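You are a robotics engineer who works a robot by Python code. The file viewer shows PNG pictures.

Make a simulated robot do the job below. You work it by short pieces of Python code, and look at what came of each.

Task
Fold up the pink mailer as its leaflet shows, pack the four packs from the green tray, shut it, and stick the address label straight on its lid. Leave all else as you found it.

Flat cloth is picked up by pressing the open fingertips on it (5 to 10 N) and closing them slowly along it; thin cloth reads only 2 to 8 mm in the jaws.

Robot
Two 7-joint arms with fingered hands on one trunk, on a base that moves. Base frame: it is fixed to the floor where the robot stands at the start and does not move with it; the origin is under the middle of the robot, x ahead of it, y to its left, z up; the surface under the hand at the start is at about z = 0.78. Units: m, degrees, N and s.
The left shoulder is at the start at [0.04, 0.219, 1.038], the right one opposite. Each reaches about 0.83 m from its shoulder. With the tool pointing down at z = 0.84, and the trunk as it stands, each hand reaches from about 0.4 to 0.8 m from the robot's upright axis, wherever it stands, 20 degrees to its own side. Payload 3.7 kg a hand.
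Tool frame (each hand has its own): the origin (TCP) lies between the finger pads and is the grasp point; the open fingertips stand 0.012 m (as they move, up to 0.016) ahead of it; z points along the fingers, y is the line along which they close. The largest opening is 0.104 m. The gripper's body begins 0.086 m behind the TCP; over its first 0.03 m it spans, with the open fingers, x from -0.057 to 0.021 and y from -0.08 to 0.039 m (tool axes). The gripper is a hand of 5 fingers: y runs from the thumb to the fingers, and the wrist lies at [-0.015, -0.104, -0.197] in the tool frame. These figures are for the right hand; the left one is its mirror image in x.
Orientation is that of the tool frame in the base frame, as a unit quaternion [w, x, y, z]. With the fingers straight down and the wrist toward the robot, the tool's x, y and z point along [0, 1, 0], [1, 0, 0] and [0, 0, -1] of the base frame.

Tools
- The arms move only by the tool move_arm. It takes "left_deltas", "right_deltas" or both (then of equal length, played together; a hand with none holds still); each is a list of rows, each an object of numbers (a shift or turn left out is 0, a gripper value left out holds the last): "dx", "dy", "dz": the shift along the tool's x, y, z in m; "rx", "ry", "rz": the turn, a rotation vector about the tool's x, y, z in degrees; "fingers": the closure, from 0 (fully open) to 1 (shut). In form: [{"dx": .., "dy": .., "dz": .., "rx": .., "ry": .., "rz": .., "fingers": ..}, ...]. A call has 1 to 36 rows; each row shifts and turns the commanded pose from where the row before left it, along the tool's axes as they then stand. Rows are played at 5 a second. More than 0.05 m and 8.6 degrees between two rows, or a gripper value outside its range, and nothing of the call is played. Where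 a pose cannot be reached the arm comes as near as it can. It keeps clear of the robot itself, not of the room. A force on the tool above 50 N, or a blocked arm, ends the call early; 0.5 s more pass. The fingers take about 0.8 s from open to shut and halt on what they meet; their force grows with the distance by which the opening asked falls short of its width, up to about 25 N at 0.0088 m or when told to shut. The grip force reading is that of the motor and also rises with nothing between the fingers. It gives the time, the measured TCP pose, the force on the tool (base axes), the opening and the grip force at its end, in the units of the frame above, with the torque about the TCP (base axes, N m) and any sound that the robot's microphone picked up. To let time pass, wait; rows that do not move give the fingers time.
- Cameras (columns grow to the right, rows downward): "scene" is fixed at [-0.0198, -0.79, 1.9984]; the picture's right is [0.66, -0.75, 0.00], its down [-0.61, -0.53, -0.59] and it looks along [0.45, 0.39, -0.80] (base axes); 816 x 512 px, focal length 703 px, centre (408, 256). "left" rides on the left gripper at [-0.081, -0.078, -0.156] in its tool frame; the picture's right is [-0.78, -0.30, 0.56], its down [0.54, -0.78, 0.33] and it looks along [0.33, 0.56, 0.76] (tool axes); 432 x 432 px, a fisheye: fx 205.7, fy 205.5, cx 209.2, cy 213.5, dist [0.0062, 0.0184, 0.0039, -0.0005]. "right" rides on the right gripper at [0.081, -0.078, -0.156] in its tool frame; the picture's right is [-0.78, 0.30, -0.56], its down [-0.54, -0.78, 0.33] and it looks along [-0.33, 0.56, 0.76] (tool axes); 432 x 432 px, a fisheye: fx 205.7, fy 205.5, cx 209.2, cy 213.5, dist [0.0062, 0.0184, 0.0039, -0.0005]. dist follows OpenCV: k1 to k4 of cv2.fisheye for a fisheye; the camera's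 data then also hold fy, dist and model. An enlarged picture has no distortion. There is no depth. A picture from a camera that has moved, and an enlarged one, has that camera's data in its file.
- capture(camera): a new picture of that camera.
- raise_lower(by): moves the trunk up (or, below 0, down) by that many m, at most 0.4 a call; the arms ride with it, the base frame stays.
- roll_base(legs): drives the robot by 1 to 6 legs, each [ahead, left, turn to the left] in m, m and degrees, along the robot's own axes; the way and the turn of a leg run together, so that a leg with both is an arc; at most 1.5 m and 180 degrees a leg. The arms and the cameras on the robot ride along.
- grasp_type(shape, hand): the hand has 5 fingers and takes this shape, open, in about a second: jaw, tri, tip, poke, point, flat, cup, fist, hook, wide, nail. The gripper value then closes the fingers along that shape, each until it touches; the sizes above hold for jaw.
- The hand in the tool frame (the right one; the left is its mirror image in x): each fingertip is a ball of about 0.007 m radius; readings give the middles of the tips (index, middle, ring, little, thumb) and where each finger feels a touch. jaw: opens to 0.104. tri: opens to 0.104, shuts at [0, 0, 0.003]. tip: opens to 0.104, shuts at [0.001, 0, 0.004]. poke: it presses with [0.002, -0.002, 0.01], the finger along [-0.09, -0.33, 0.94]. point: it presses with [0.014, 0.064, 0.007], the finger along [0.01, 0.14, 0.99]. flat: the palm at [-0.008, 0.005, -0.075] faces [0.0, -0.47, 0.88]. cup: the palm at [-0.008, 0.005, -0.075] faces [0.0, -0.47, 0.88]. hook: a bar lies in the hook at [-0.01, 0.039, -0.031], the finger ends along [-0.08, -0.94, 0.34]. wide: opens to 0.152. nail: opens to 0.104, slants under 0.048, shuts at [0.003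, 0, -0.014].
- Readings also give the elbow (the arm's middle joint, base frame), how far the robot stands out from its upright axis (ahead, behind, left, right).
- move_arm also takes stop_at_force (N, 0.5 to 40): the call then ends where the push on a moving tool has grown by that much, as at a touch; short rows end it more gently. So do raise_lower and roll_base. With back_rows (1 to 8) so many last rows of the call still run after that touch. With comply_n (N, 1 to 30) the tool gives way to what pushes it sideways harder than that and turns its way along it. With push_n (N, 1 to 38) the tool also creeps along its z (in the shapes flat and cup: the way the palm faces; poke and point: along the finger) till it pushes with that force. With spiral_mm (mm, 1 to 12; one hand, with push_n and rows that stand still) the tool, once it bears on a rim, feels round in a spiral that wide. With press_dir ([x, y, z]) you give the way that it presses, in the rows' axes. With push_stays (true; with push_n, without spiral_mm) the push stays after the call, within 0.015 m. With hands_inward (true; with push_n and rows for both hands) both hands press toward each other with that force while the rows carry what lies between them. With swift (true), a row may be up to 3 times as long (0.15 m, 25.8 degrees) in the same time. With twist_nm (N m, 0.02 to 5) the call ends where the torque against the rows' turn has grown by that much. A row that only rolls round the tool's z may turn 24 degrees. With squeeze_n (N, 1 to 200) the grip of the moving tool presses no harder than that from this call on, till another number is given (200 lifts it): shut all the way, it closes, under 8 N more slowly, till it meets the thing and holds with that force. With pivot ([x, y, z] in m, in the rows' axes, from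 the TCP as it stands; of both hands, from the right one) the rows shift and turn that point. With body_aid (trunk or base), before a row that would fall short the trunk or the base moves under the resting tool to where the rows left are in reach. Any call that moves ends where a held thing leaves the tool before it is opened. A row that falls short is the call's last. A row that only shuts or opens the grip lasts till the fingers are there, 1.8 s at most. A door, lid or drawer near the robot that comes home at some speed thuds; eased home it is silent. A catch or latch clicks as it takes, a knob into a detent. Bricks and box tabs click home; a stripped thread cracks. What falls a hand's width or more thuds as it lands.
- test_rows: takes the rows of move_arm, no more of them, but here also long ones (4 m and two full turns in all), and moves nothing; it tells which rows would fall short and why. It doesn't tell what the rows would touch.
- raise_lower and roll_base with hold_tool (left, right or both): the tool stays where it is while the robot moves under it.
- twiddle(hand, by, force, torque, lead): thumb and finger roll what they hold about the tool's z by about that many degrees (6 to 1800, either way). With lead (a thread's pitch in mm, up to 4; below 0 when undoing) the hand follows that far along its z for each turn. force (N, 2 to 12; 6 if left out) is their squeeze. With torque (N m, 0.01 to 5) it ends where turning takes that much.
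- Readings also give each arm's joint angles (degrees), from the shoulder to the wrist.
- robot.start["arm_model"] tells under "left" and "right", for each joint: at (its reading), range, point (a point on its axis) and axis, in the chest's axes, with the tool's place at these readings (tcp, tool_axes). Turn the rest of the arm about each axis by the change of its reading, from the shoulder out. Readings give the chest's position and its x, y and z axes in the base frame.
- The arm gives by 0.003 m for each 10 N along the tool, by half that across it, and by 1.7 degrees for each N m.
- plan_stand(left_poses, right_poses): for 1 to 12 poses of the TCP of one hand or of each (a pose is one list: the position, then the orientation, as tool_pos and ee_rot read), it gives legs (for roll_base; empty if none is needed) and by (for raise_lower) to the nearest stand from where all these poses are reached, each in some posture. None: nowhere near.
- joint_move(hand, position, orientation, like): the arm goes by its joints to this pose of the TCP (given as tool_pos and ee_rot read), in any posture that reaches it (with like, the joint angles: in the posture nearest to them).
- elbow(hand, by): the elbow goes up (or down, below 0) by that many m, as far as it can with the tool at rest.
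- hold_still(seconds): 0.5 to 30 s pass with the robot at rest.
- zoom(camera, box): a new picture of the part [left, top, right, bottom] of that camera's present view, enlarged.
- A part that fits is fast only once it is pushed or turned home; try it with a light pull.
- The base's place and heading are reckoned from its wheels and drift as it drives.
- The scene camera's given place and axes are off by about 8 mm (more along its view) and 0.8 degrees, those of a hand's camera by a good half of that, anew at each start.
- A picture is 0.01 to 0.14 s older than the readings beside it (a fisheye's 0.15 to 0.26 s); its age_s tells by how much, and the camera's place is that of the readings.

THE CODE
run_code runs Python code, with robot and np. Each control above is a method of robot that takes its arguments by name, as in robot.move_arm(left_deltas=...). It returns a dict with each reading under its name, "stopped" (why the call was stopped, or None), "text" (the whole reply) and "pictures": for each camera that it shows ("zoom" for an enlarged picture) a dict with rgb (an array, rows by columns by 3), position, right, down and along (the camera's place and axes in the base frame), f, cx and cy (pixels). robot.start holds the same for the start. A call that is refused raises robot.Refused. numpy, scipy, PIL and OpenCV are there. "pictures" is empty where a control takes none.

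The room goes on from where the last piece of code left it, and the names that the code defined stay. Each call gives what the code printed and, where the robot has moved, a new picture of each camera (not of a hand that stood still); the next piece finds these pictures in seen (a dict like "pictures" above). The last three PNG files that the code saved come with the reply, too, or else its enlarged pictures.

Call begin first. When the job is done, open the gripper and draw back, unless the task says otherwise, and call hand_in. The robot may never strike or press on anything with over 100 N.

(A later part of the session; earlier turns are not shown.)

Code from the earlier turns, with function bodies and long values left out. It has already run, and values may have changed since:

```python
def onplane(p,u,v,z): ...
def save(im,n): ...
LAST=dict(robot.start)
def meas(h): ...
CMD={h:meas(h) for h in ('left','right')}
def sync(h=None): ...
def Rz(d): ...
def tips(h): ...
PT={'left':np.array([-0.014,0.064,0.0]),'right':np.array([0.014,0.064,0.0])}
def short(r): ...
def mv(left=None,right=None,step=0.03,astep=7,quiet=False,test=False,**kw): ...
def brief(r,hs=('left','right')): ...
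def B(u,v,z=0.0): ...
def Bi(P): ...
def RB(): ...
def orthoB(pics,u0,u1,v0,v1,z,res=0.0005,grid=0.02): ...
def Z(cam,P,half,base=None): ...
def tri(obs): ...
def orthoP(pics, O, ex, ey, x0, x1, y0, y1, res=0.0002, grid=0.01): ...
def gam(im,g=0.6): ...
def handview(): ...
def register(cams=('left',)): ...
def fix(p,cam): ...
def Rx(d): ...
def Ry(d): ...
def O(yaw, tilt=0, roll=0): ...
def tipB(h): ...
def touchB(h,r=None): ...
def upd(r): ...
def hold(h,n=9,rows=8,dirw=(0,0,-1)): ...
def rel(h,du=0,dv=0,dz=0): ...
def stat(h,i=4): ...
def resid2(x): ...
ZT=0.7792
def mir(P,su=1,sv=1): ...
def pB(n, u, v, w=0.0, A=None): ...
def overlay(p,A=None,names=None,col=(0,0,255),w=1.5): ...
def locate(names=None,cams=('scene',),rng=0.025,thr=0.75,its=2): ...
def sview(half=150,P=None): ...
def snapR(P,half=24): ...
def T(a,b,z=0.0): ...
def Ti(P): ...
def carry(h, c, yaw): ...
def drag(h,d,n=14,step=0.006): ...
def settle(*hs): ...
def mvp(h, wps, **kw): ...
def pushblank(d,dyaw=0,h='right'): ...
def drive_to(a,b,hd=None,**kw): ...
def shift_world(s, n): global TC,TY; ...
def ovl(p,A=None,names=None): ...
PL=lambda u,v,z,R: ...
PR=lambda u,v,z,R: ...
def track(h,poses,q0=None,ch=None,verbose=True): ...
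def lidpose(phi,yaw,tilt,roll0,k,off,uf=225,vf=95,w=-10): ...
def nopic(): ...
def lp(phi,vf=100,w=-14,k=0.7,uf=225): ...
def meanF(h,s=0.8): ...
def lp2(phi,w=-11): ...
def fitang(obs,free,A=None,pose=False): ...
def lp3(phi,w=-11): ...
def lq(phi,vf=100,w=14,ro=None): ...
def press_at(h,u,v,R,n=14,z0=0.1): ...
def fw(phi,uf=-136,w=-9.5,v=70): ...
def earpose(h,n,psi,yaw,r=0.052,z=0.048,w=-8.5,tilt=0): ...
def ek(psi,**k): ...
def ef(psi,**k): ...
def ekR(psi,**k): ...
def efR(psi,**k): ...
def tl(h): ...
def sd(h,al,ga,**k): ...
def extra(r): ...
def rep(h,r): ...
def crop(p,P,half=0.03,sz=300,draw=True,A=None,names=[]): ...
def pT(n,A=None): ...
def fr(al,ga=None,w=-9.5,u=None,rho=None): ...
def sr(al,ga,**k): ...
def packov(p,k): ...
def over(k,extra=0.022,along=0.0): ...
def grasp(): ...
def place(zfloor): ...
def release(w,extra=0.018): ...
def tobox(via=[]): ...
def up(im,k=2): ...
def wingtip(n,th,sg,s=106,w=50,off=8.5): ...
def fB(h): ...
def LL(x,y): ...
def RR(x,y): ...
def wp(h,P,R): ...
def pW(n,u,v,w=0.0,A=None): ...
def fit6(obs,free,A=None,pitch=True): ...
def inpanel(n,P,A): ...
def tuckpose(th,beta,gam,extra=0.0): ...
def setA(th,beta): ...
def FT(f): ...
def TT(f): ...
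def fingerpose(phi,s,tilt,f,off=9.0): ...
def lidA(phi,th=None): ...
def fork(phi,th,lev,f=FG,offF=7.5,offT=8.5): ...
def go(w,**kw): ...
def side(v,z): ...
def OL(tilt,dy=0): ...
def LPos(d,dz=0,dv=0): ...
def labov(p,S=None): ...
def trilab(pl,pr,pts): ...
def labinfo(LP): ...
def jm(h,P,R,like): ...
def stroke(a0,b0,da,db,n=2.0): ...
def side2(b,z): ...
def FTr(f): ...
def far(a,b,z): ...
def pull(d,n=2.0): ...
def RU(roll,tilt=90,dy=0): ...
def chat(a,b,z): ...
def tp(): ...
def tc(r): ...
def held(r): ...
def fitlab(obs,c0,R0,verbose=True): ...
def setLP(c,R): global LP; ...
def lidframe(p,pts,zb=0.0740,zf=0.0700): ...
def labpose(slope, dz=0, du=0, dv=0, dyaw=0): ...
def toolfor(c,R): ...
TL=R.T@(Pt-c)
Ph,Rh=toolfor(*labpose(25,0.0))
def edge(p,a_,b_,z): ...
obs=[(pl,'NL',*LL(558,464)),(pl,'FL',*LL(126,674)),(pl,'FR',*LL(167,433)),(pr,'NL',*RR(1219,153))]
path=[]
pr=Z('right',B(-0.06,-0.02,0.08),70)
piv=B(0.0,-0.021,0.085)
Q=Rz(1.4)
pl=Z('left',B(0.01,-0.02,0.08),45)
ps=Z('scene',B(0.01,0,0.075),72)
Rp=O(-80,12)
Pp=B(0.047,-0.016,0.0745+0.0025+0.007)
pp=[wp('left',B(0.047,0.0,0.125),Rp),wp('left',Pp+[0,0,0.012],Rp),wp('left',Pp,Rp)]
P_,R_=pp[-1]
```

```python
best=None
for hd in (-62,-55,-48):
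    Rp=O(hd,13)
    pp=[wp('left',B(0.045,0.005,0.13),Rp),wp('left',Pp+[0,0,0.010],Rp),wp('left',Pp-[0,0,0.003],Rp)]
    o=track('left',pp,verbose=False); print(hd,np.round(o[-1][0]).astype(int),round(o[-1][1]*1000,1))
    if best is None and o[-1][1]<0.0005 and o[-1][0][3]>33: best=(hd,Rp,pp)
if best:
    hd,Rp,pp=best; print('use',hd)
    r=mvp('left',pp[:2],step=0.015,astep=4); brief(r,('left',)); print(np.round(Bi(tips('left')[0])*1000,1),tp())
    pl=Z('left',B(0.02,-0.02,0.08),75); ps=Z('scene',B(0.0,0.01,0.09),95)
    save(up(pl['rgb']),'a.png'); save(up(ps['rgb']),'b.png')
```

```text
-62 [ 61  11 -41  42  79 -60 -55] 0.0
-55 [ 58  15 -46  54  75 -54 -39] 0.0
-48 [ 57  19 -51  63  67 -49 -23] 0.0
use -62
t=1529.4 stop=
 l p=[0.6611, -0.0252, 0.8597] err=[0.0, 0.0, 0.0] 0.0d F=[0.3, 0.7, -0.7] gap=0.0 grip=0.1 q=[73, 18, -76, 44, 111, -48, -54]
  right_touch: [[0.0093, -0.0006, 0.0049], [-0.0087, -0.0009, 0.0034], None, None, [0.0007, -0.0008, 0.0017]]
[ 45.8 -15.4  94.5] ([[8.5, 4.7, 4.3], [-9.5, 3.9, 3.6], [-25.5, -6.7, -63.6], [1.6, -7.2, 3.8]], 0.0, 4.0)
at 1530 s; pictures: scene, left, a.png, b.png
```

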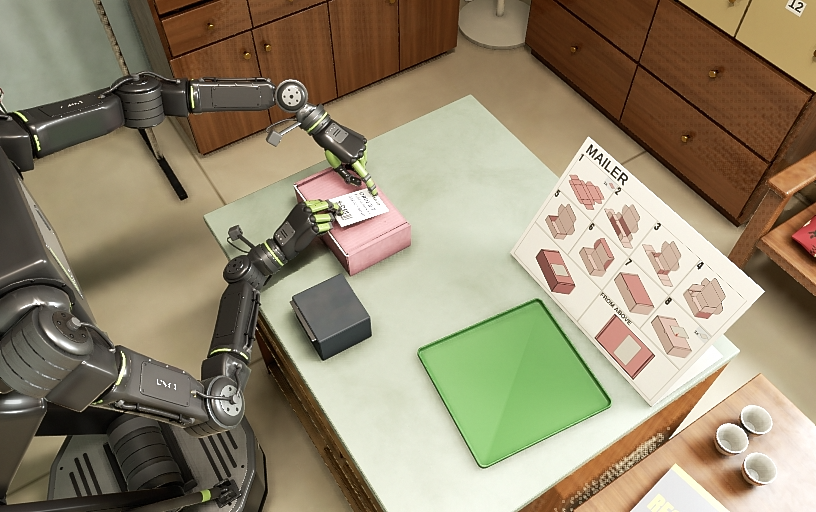

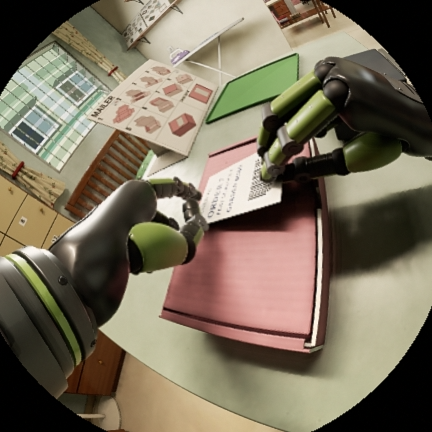

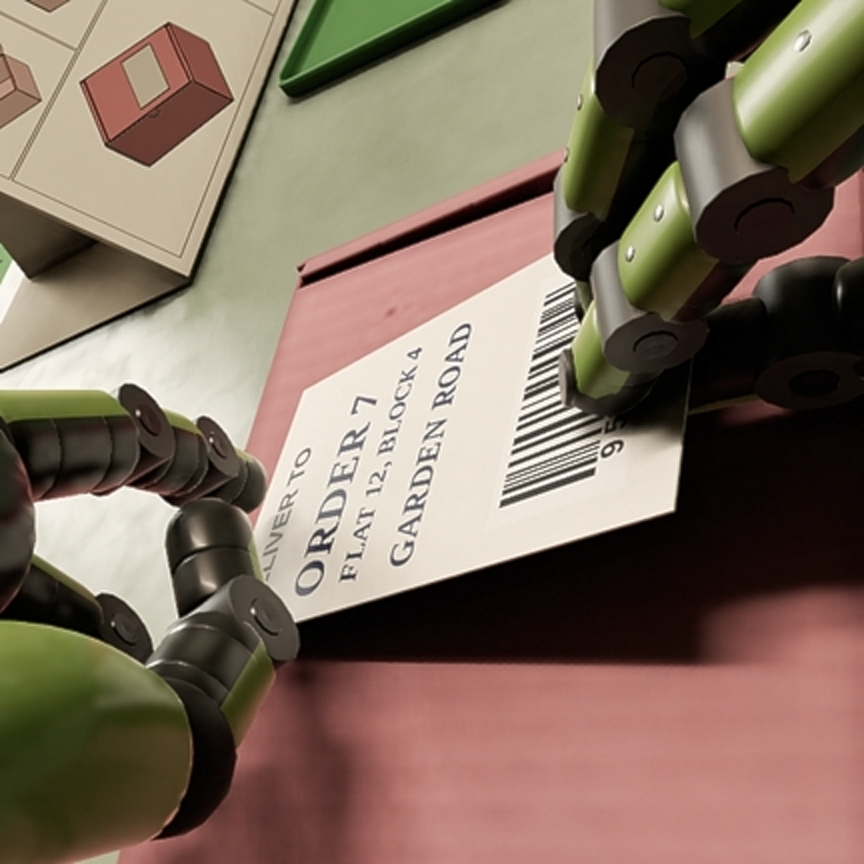

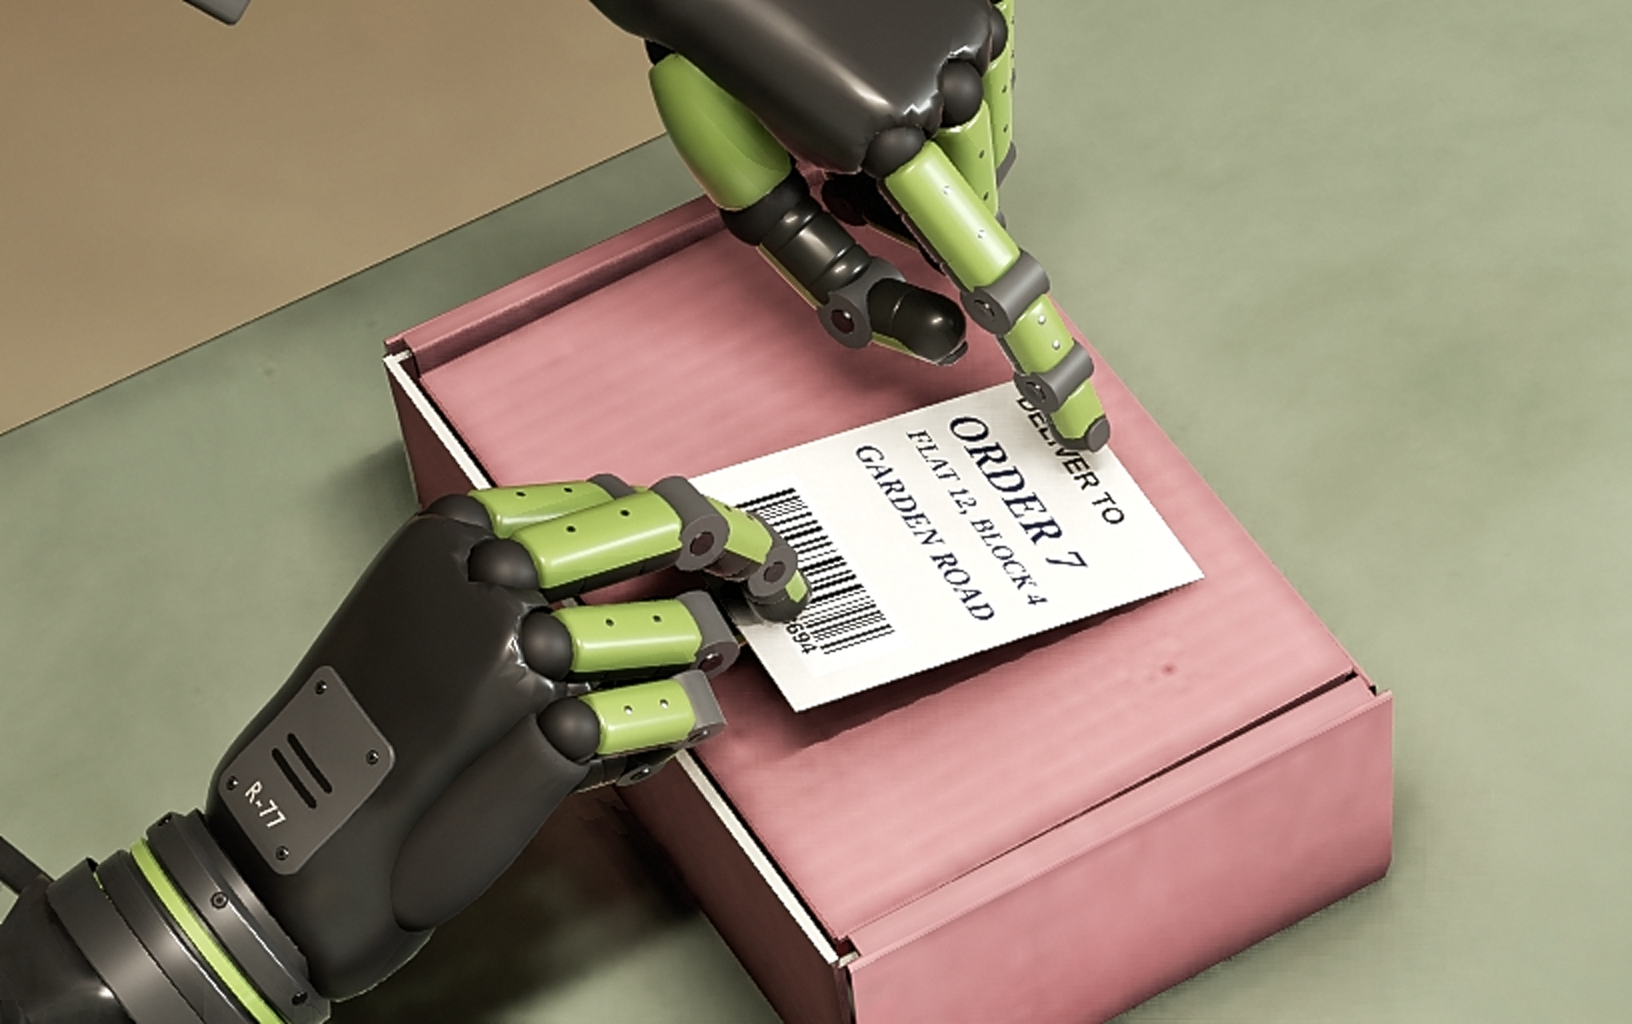

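```python
r=mv(left=[rel('left',0.0015,-0.003,-0.005)],step=0.003,quiet=True); settle('left')
r=mv(left=[rel('left',0,0,-0.010)],step=0.0008,stop_at_force=1.5); print(np.round(Bi(tips('left')[0])*1000,1),r.get('left_touch'))
settle('left')
r=hold('left',2.0,8); print(np.round(Bi(tips('left')[0])*1000,1),fB('left'),fB('right'),tp())
pl=Z('left',B(0.0,-0.02,0.08),75); ps=Z('scene',B(0.0,0.0,0.08),75)
save(up(pl['rgb']),'a.png'); save(up(ps['rgb']),'b.png')
```

```text
t=1534.0 stop=stopped in row 11 (left hand): the force on the tool changed by as much as was asked; the commanded pose now l
 l p=[0.6621, -0.0291, 0.8464] err=[0.6, 0.3, 2.2] 0.3d F=[0.6, -0.4, 1.7] gap=0.0 grip=0.1 q=[72, 16, -75, 41, 111, -48, -56]
  left_touch: [[-0.015, 0.0619, 0.0056], None, None, None, None]
  right_touch: [[0.0087, 0.0001, 0.0054], [-0.0087, -0.0004, 0.0051], None, None, [0.0009, -0.0009, 0.0026]]
[ 47.8 -18.9  81.4] [[-0.015, 0.0619, 0.0056], None, None, None, None]
t=1536.5 stop=
 l p=[0.6625, -0.0293, 0.8467] err=[0.0, 0.0, 0.0] 0.0d F=[0.2, 1.0, 2.8] gap=0.0001 grip=0.1 q=[72, 16, -75, 41, 111, -48, -56]
  left_mean force: [0.35, -0.29, 2.23]
  left_still pressing with: 2
  left_touch: [[-0.0151, 0.0611, 0.0062], None, None, None, None]
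  right_mean force: [-0.3, -0.09, -0.16]
  right_touch: [[0.0089, 0.0001, 0.0054], [-0.0086, 0.0007, 0.0049], None, None, [0.0008, -0.0001, 0.002]]
[ 48.4 -18.6  80.5] [-0.1, 1.0, 2.8] [0.0, 0.2, -0.6] ([[8.5, 4.7, 4.3], [-7.7, 4.7, 4.5], [-25.5, -6.7, -63.6], [1.6, -7.2, 3.8]], 0.0, 4.5)
at 1537 s; pictures: scene, left, a.png, b.png
```

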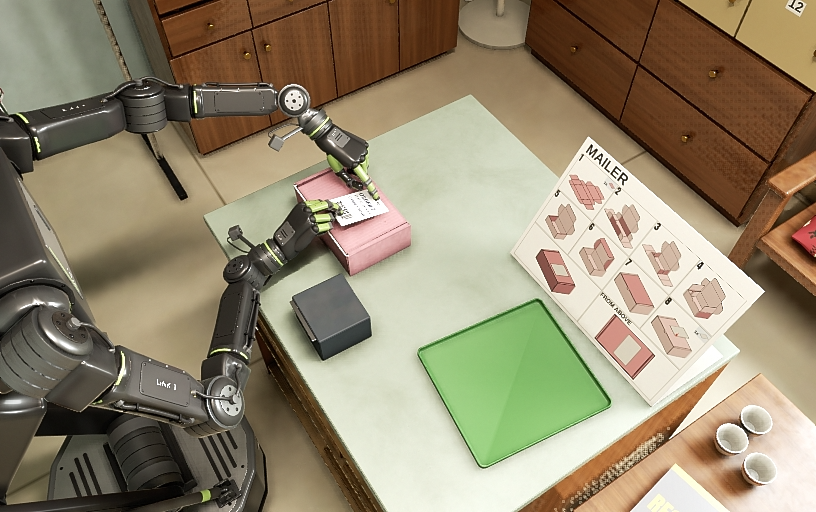

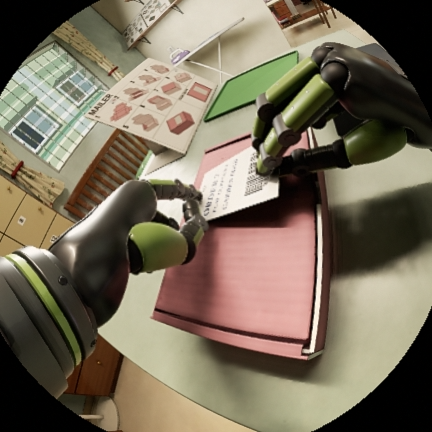

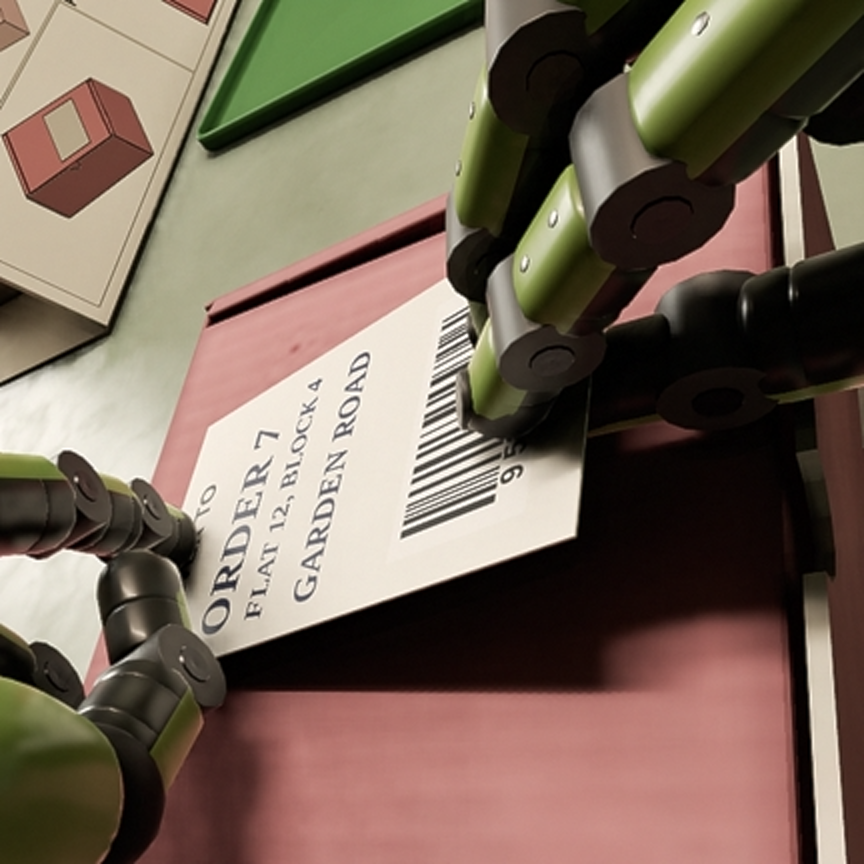

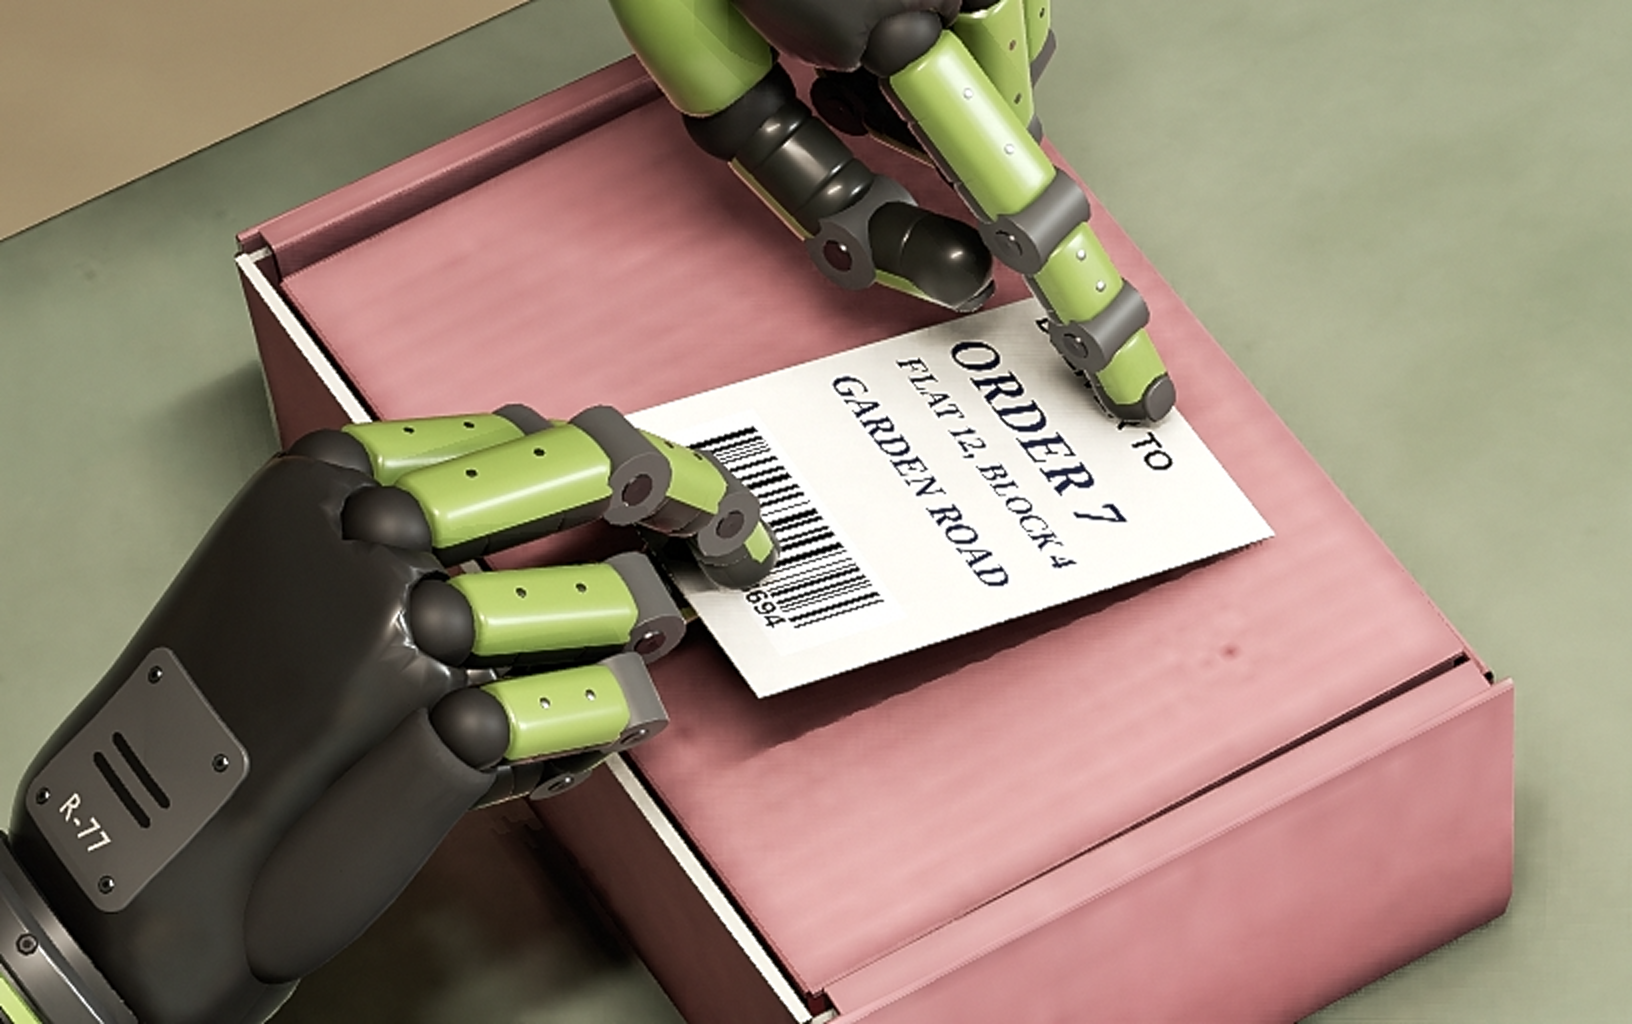

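```python
sync('right')
r=mv(right=[(CMD['right'][0]+[0,0,0.0005],None,0.94),(None,None),(None,None)],quiet=True); print(tp(),tc(r),fB('left'),fB('right'),r.get('stopped'))
for i in range(3):
    r=mv(right=[rel('right',-0.006,0,0.0)],step=0.0008,quiet=True); print(np.round(Bi(meas('right')[0])*1000,1),tc(r),np.round(Bi(tips('left')[0])*1000,1),fB('left'),fB('right'),r.get('stopped'))
pl=Z('left',B(-0.01,-0.02,0.08),80); ps=Z('scene',B(0.0,0.0,0.08),75)
save(up(pl['rgb']),'a.png'); save(up(ps['rgb']),'b.png')
```

```text
([[8.3, 10.1, 4.0], [-8.0, 9.3, 4.3], [-25.5, -6.7, -63.6], [-0.8, -11.1, 3.0]], 0.0032, 0.1) None [0.2, -0.7, 2.2] [-0.6, -0.7, -0.1] None
[-55.3 -18.7  97.3] None [ 48.4 -17.1  80. ] [1.2, -0.4, 1.7] [0.4, 0.4, -0.3] None
[-60.6 -18.9  97.8] None [ 49.  -18.1  80.1] [0.6, -0.2, 1.4] [0.7, 0.9, -0.1] None
[-67.7 -19.7  96.6] None [ 48.1 -16.7  79.3] [0.4, 0.3, 1.5] [-0.2, 0.9, 0.3] None
at 1544 s; pictures: scene, right, a.png, b.png
```

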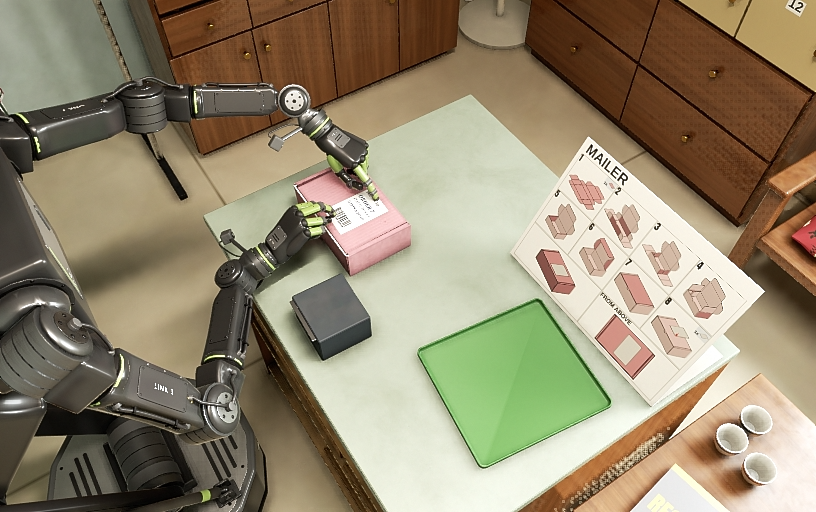

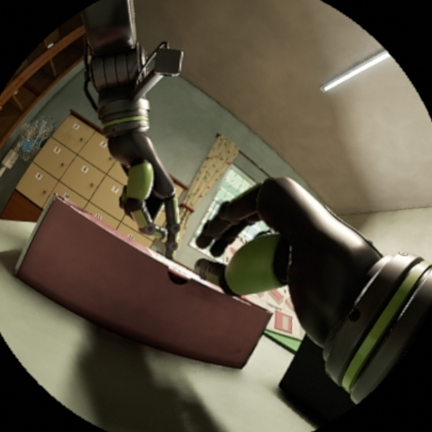

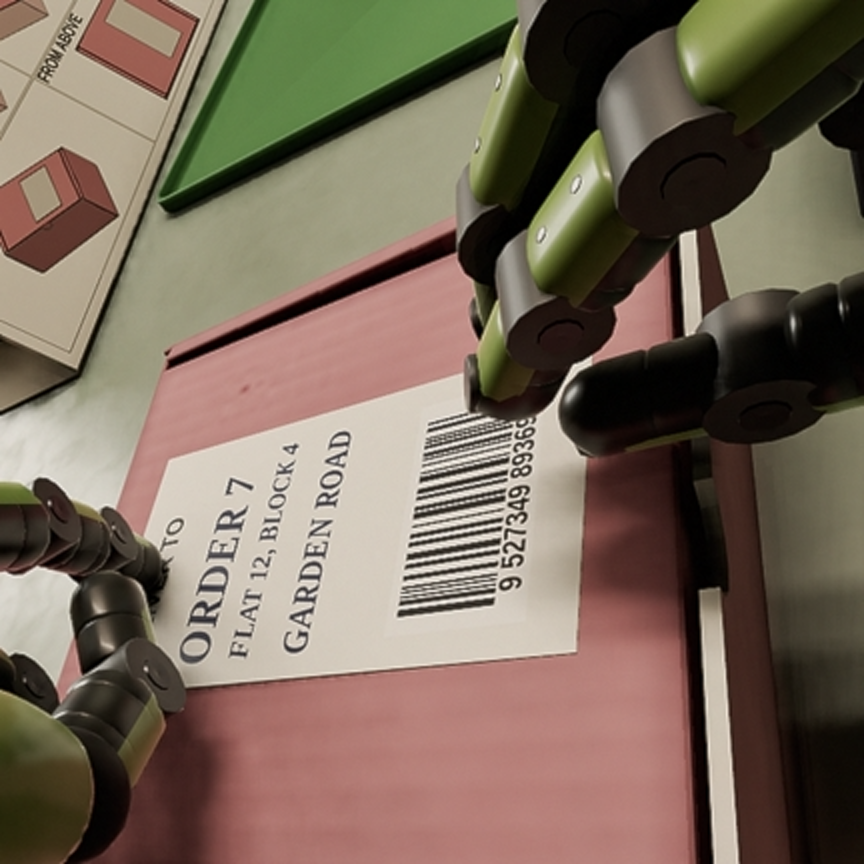

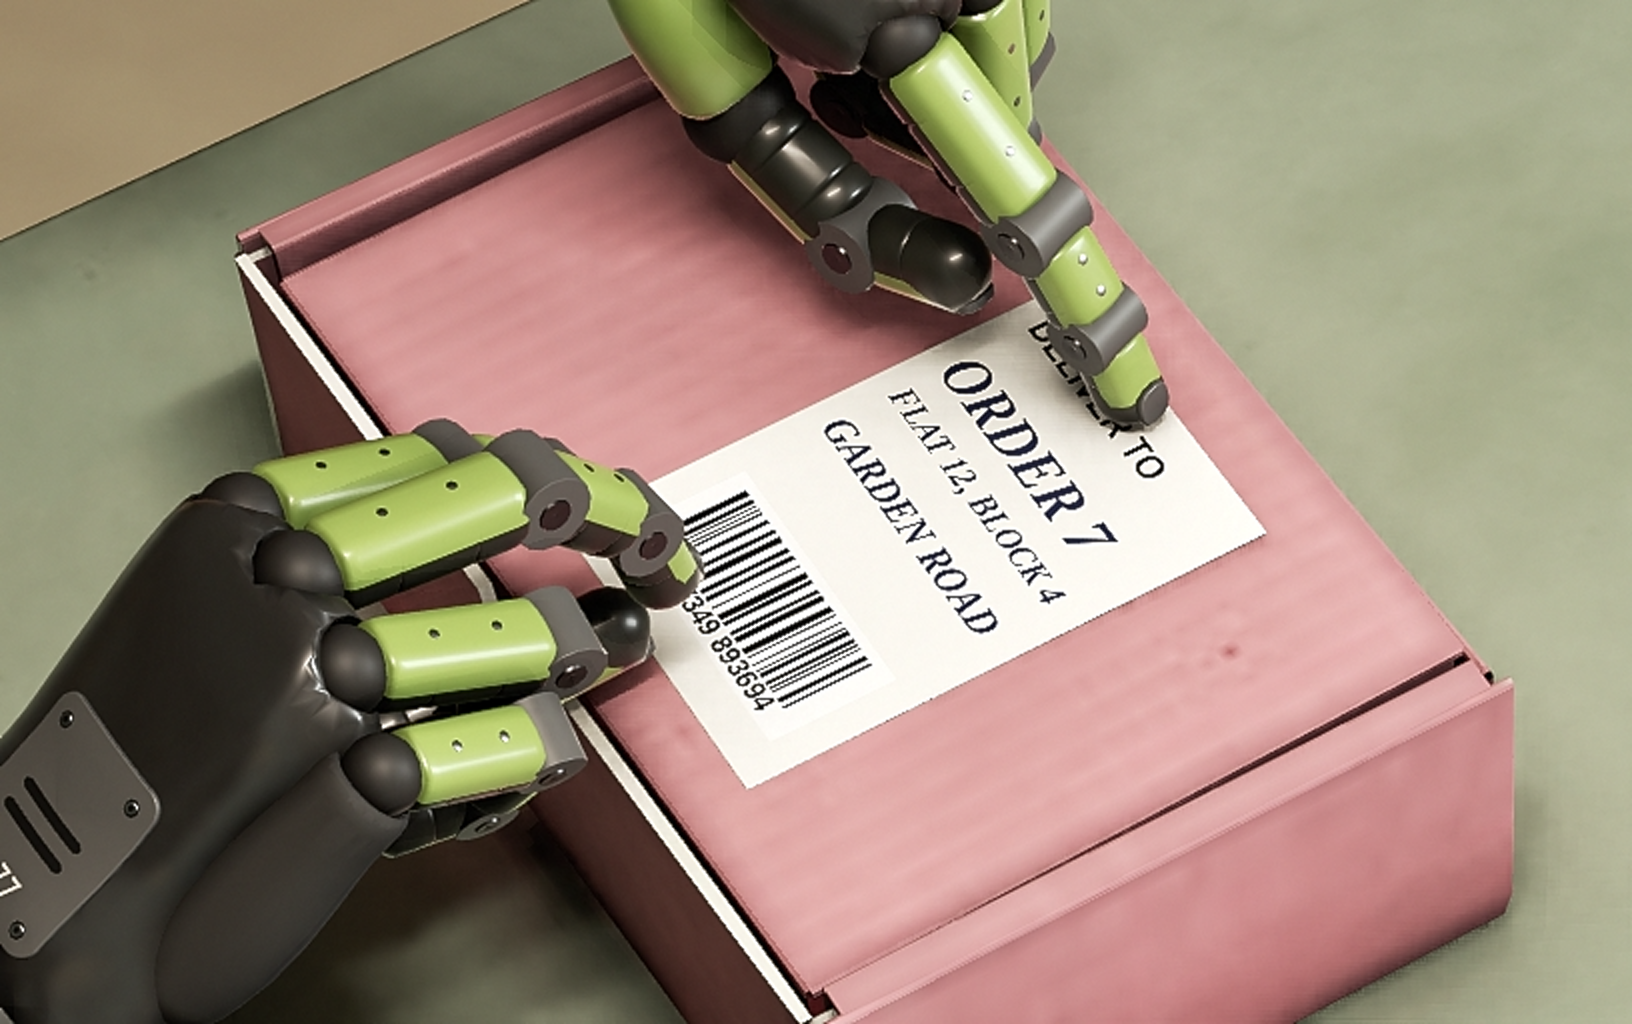

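```python
r=mv(right=[rel('right',-0.02,0,0.012),(B(-0.13,-0.07,0.20),O(0,50))],step=0.015,astep=4)
ps=Z('scene',B(0.0,-0.005,0.072),85); pr=Z('right',B(0.0,-0.02,0.07),60); pl=Z('left',B(-0.01,-0.02,0.08),80)
save(up(ps['rgb']),'b.png'); save(up(np.hstack([pl['rgb'],pr['rgb']])),'a.png')
```

```text
t=1546.7 stop=
 r p=[0.4761, -0.0944, 0.9787] err=[-0.1, -0.8, -0.5] 0.3d F=[-0.9, -0.4, 0.5] gap=0.0044 grip=0.1 q=[26, 19, -52, 127, 142, 75, -125]
  left_still pressing with: 2
  left_touch: [[-0.0137, 0.0624, 0.0048], None, None, None, None]
at 1547 s; pictures: scene, right, b.png, a.png
```

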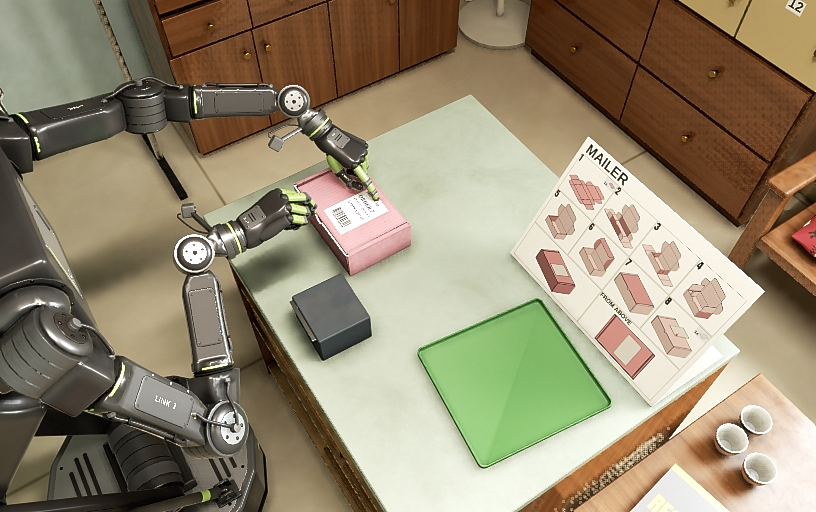

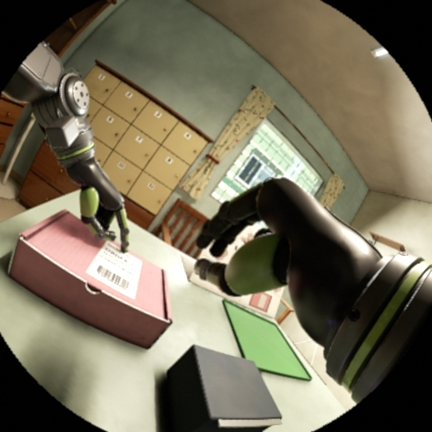

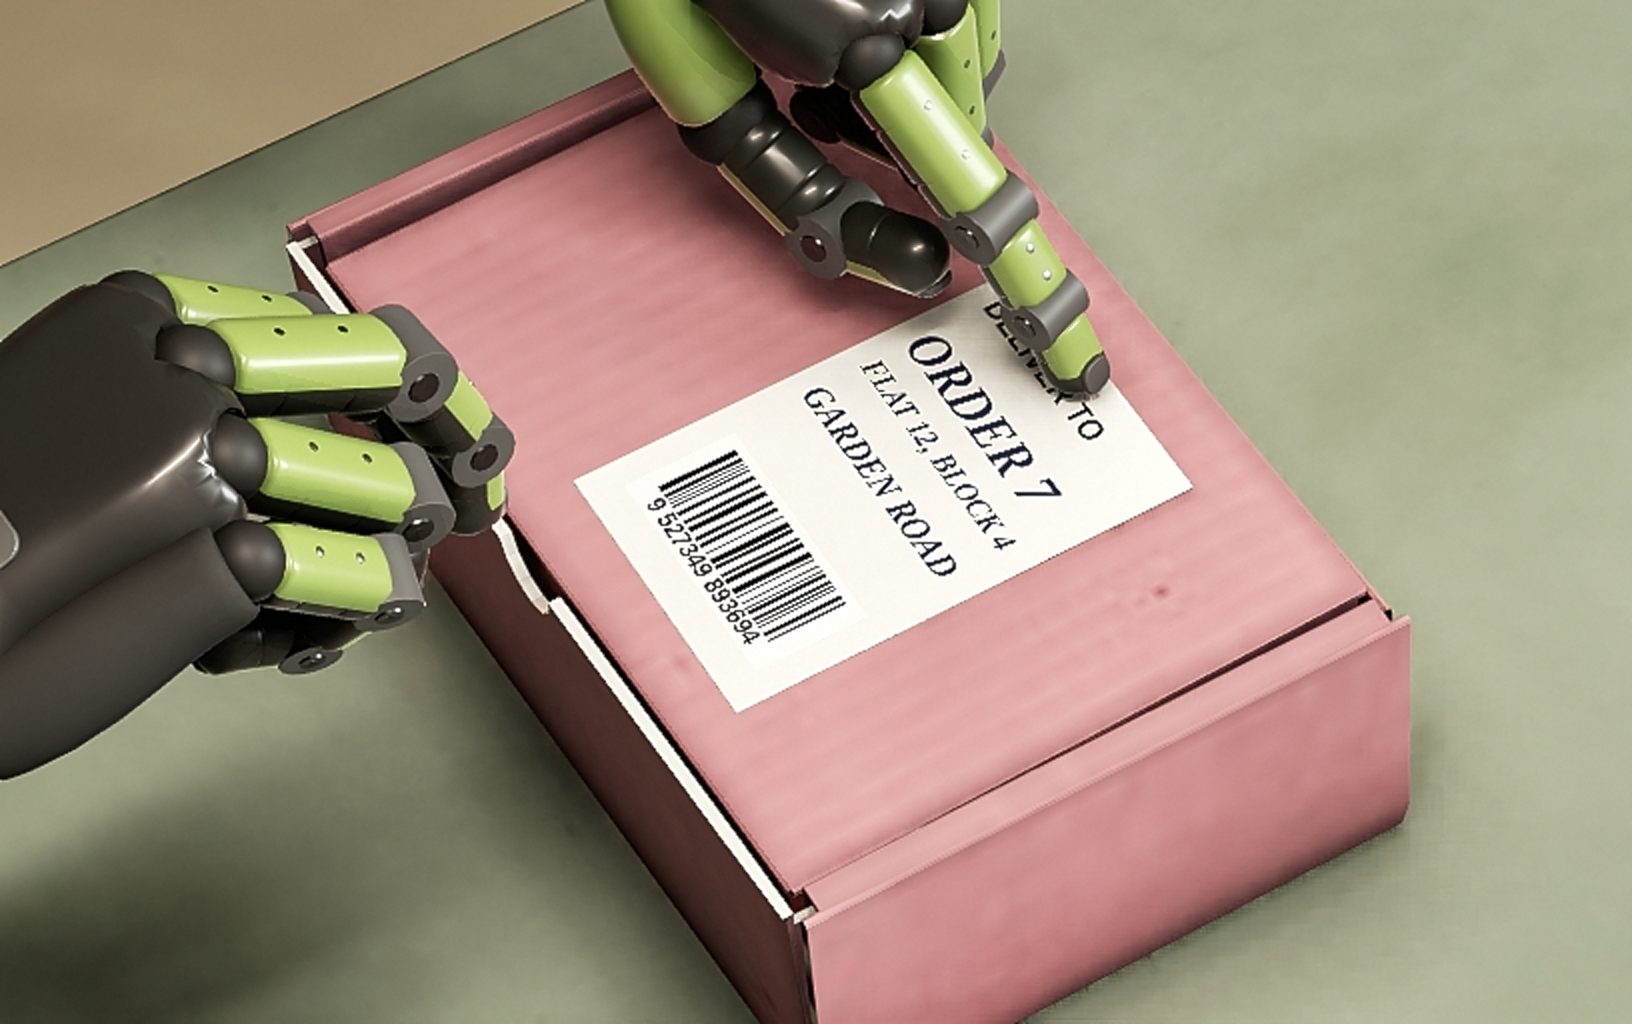

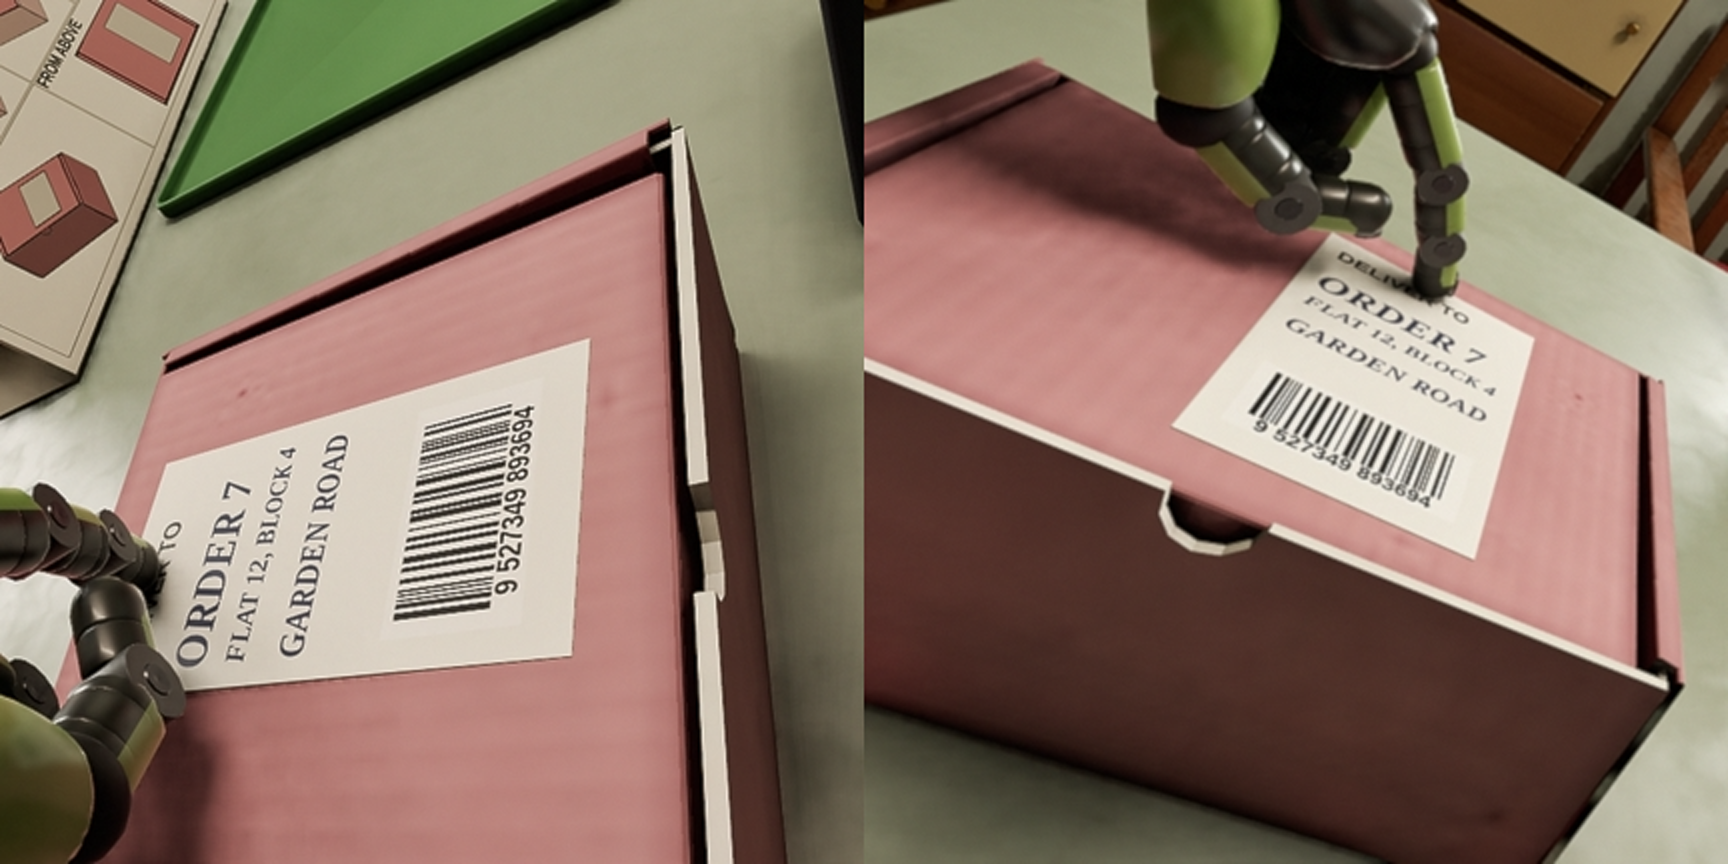

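```python
def onlid(p,xy,zb=0.0742,zf=0.0675):
    z=0.071
    for _ in range(4):
        q=Bi(onplane(p,*xy,ZT+z)); z=zf+(zb-zf)*(q[0]+0.073)/0.146
    return q[:2]*1000
def ang(a_,b_): d=b_-a_; return np.degrees(np.arctan2(d[1],d[0]))
def rep(p,conv,pts,**kw):
    Q={k:onlid(p,conv(*v),**kw) for k,v in pts.items()}; print({k:np.round(v,1).tolist() for k,v in Q.items()})
    s=''
    for n,a_,b_,o in[('lab right','NR','FR',0),('lab left','NL','FL',0),('lab near','NR','NL',90),('lab far','FR','FL',90),('lid right','lFR','lBR',0),('lid left','lFL','lBL',0),('lid front','lFR','lFL',90),('lid back','lBR','lBL',90)]:
        if a_ in Q and b_ in Q: s+=' %s %.2f;'%(n,ang(Q[a_],Q[b_])-o)
    print(s); return Q
rep(ps,LL,{'NL':(574,480),'NR':(737,712),'FR':(1193,487),'lFR':(795,892),'lBR':(1367,594),'lFL':(327,268)})
rep(pl,LL,{'NL':(572,656),'NR':(589,339),'FR':(167,464),'lFR':(660,172),'lBR':(163,376),'lFL':(690,860)})
_=rep(pr,RR,{'NL':(1173,426),'NR':(1475,558),'FR':(1533,338),'FL':(1330,235),'lBR':(1641,376),'lBL':(1071,80),'lFR':(1636,664)})
```

```text
{'NL': [-55.2, 23.2], 'NR': [-56.8, -52.9], 'FR': [57.0, -55.9], 'lFR': [-70.0, -101.2], 'lBR': [72.7, -102.5], 'lFL': [-72.2, 109.0]}
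 lab right -1.52; lab near -1.20; lid right -0.55; lid front 0.59;
{'NL': [-55.8, 18.9], 'NR': [-57.6, -57.7], 'FR': [56.0, -59.8], 'lFR': [-72.0, -104.9], 'lBR': [70.3, -101.3], 'lFL': [-72.2, 54.1]}
 lab right -1.07; lab near -1.31; lid right 1.48; lid front 0.09;
{'NL': [-55.4, 18.8], 'NR': [-56.8, -57.4], 'FR': [55.6, -59.0], 'FL': [55.5, 16.7], 'lBR': [67.2, -103.7], 'lBL': [68.6, 106.5], 'lFR': [-69.4, -104.9]}
 lab right -0.81; lab left -1.10; lab near -1.06; lab far 0.11; lid right 0.51; lid back -0.40;
at 1547 s; pictures: none, as the robot has not moved
```

```python
r=hold('left',5,10); print(np.round(Bi(tips('left')[0])*1000,1),extra(r))
def presslab(u,v,n=5,R=None,rows=10):
    R=O(-55,10) if R is None else R
    sync('left'); t=Bi(tips('left')[0])
    r=mv(left=[(CMD['left'][0]+[0,0,0.013],None)],step=0.005,quiet=True)
    r=mv(left=[wp('left',B(u,v,0.091),R)],step=0.012,astep=3,quiet=True); settle('left')
    if r['bad']: return r
    r=mv(left=[rel('left',0,0,-0.022)],step=0.002,stop_at_force=1.5,quiet=True) if False else upd(robot.move_arm(left_deltas=[dict(zip(('dx','dy','dz'),[float(x) for x in CMD['left'][1].T@np.array([0,0,-0.002])]))]*11,stop_at_force=1.5))
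    settle('left'); z0=Bi(tips('left')[0])[2]
    p,Rm=meas('left'); d=Rm.T@np.array([0,0,-1.0])
    r=upd(robot.move_arm(left_deltas=[{}]*rows,push_n=n,press_dir=[float(a) for a in d])); sync('left')
    print('at',np.round(Bi(tips('left')[0])*1000,1),'touch z',round(z0*1000,1),'F',r.get('left_mean force'),[x is not None for x in r.get('left_touch',[])],extra(r),r.get('stopped'))
    return r
r=presslab(0.0,-0.019)
ps=Z('scene',B(0.0,-0.005,0.072),85); pr=Z('right',B(0.0,-0.02,0.07),60); save(ps['rgb'],'b.png'); save(up(pr['rgb']),'a.png')
```

```text
t=1549.2 stop=
 l p=[0.6622, -0.0305, 0.8444] err=[0.0, 0.0, 0.0] 0.0d F=[-0.1, 2.0, 5.6] gap=0.0004 grip=0.0 q=[71, 16, -74, 40, 111, -48, -58]
  left_mean force: [-0.36, 1.37, 4.37]
  left_still pressing with: 5
  left_touch: [[-0.0142, 0.0624, 0.0052], None, None, None, None]
  right_mean force: [-0.04, -0.14, 0.06]
[ 48.3 -20.4  80.8] {}
at [ -1.2 -16.4  77.1] touch z 78.5 F [-0.48, 0.55, 3.6] [True, False, False, False, False] {} None
at 1557 s; pictures: scene, left, b.png, a.png
```

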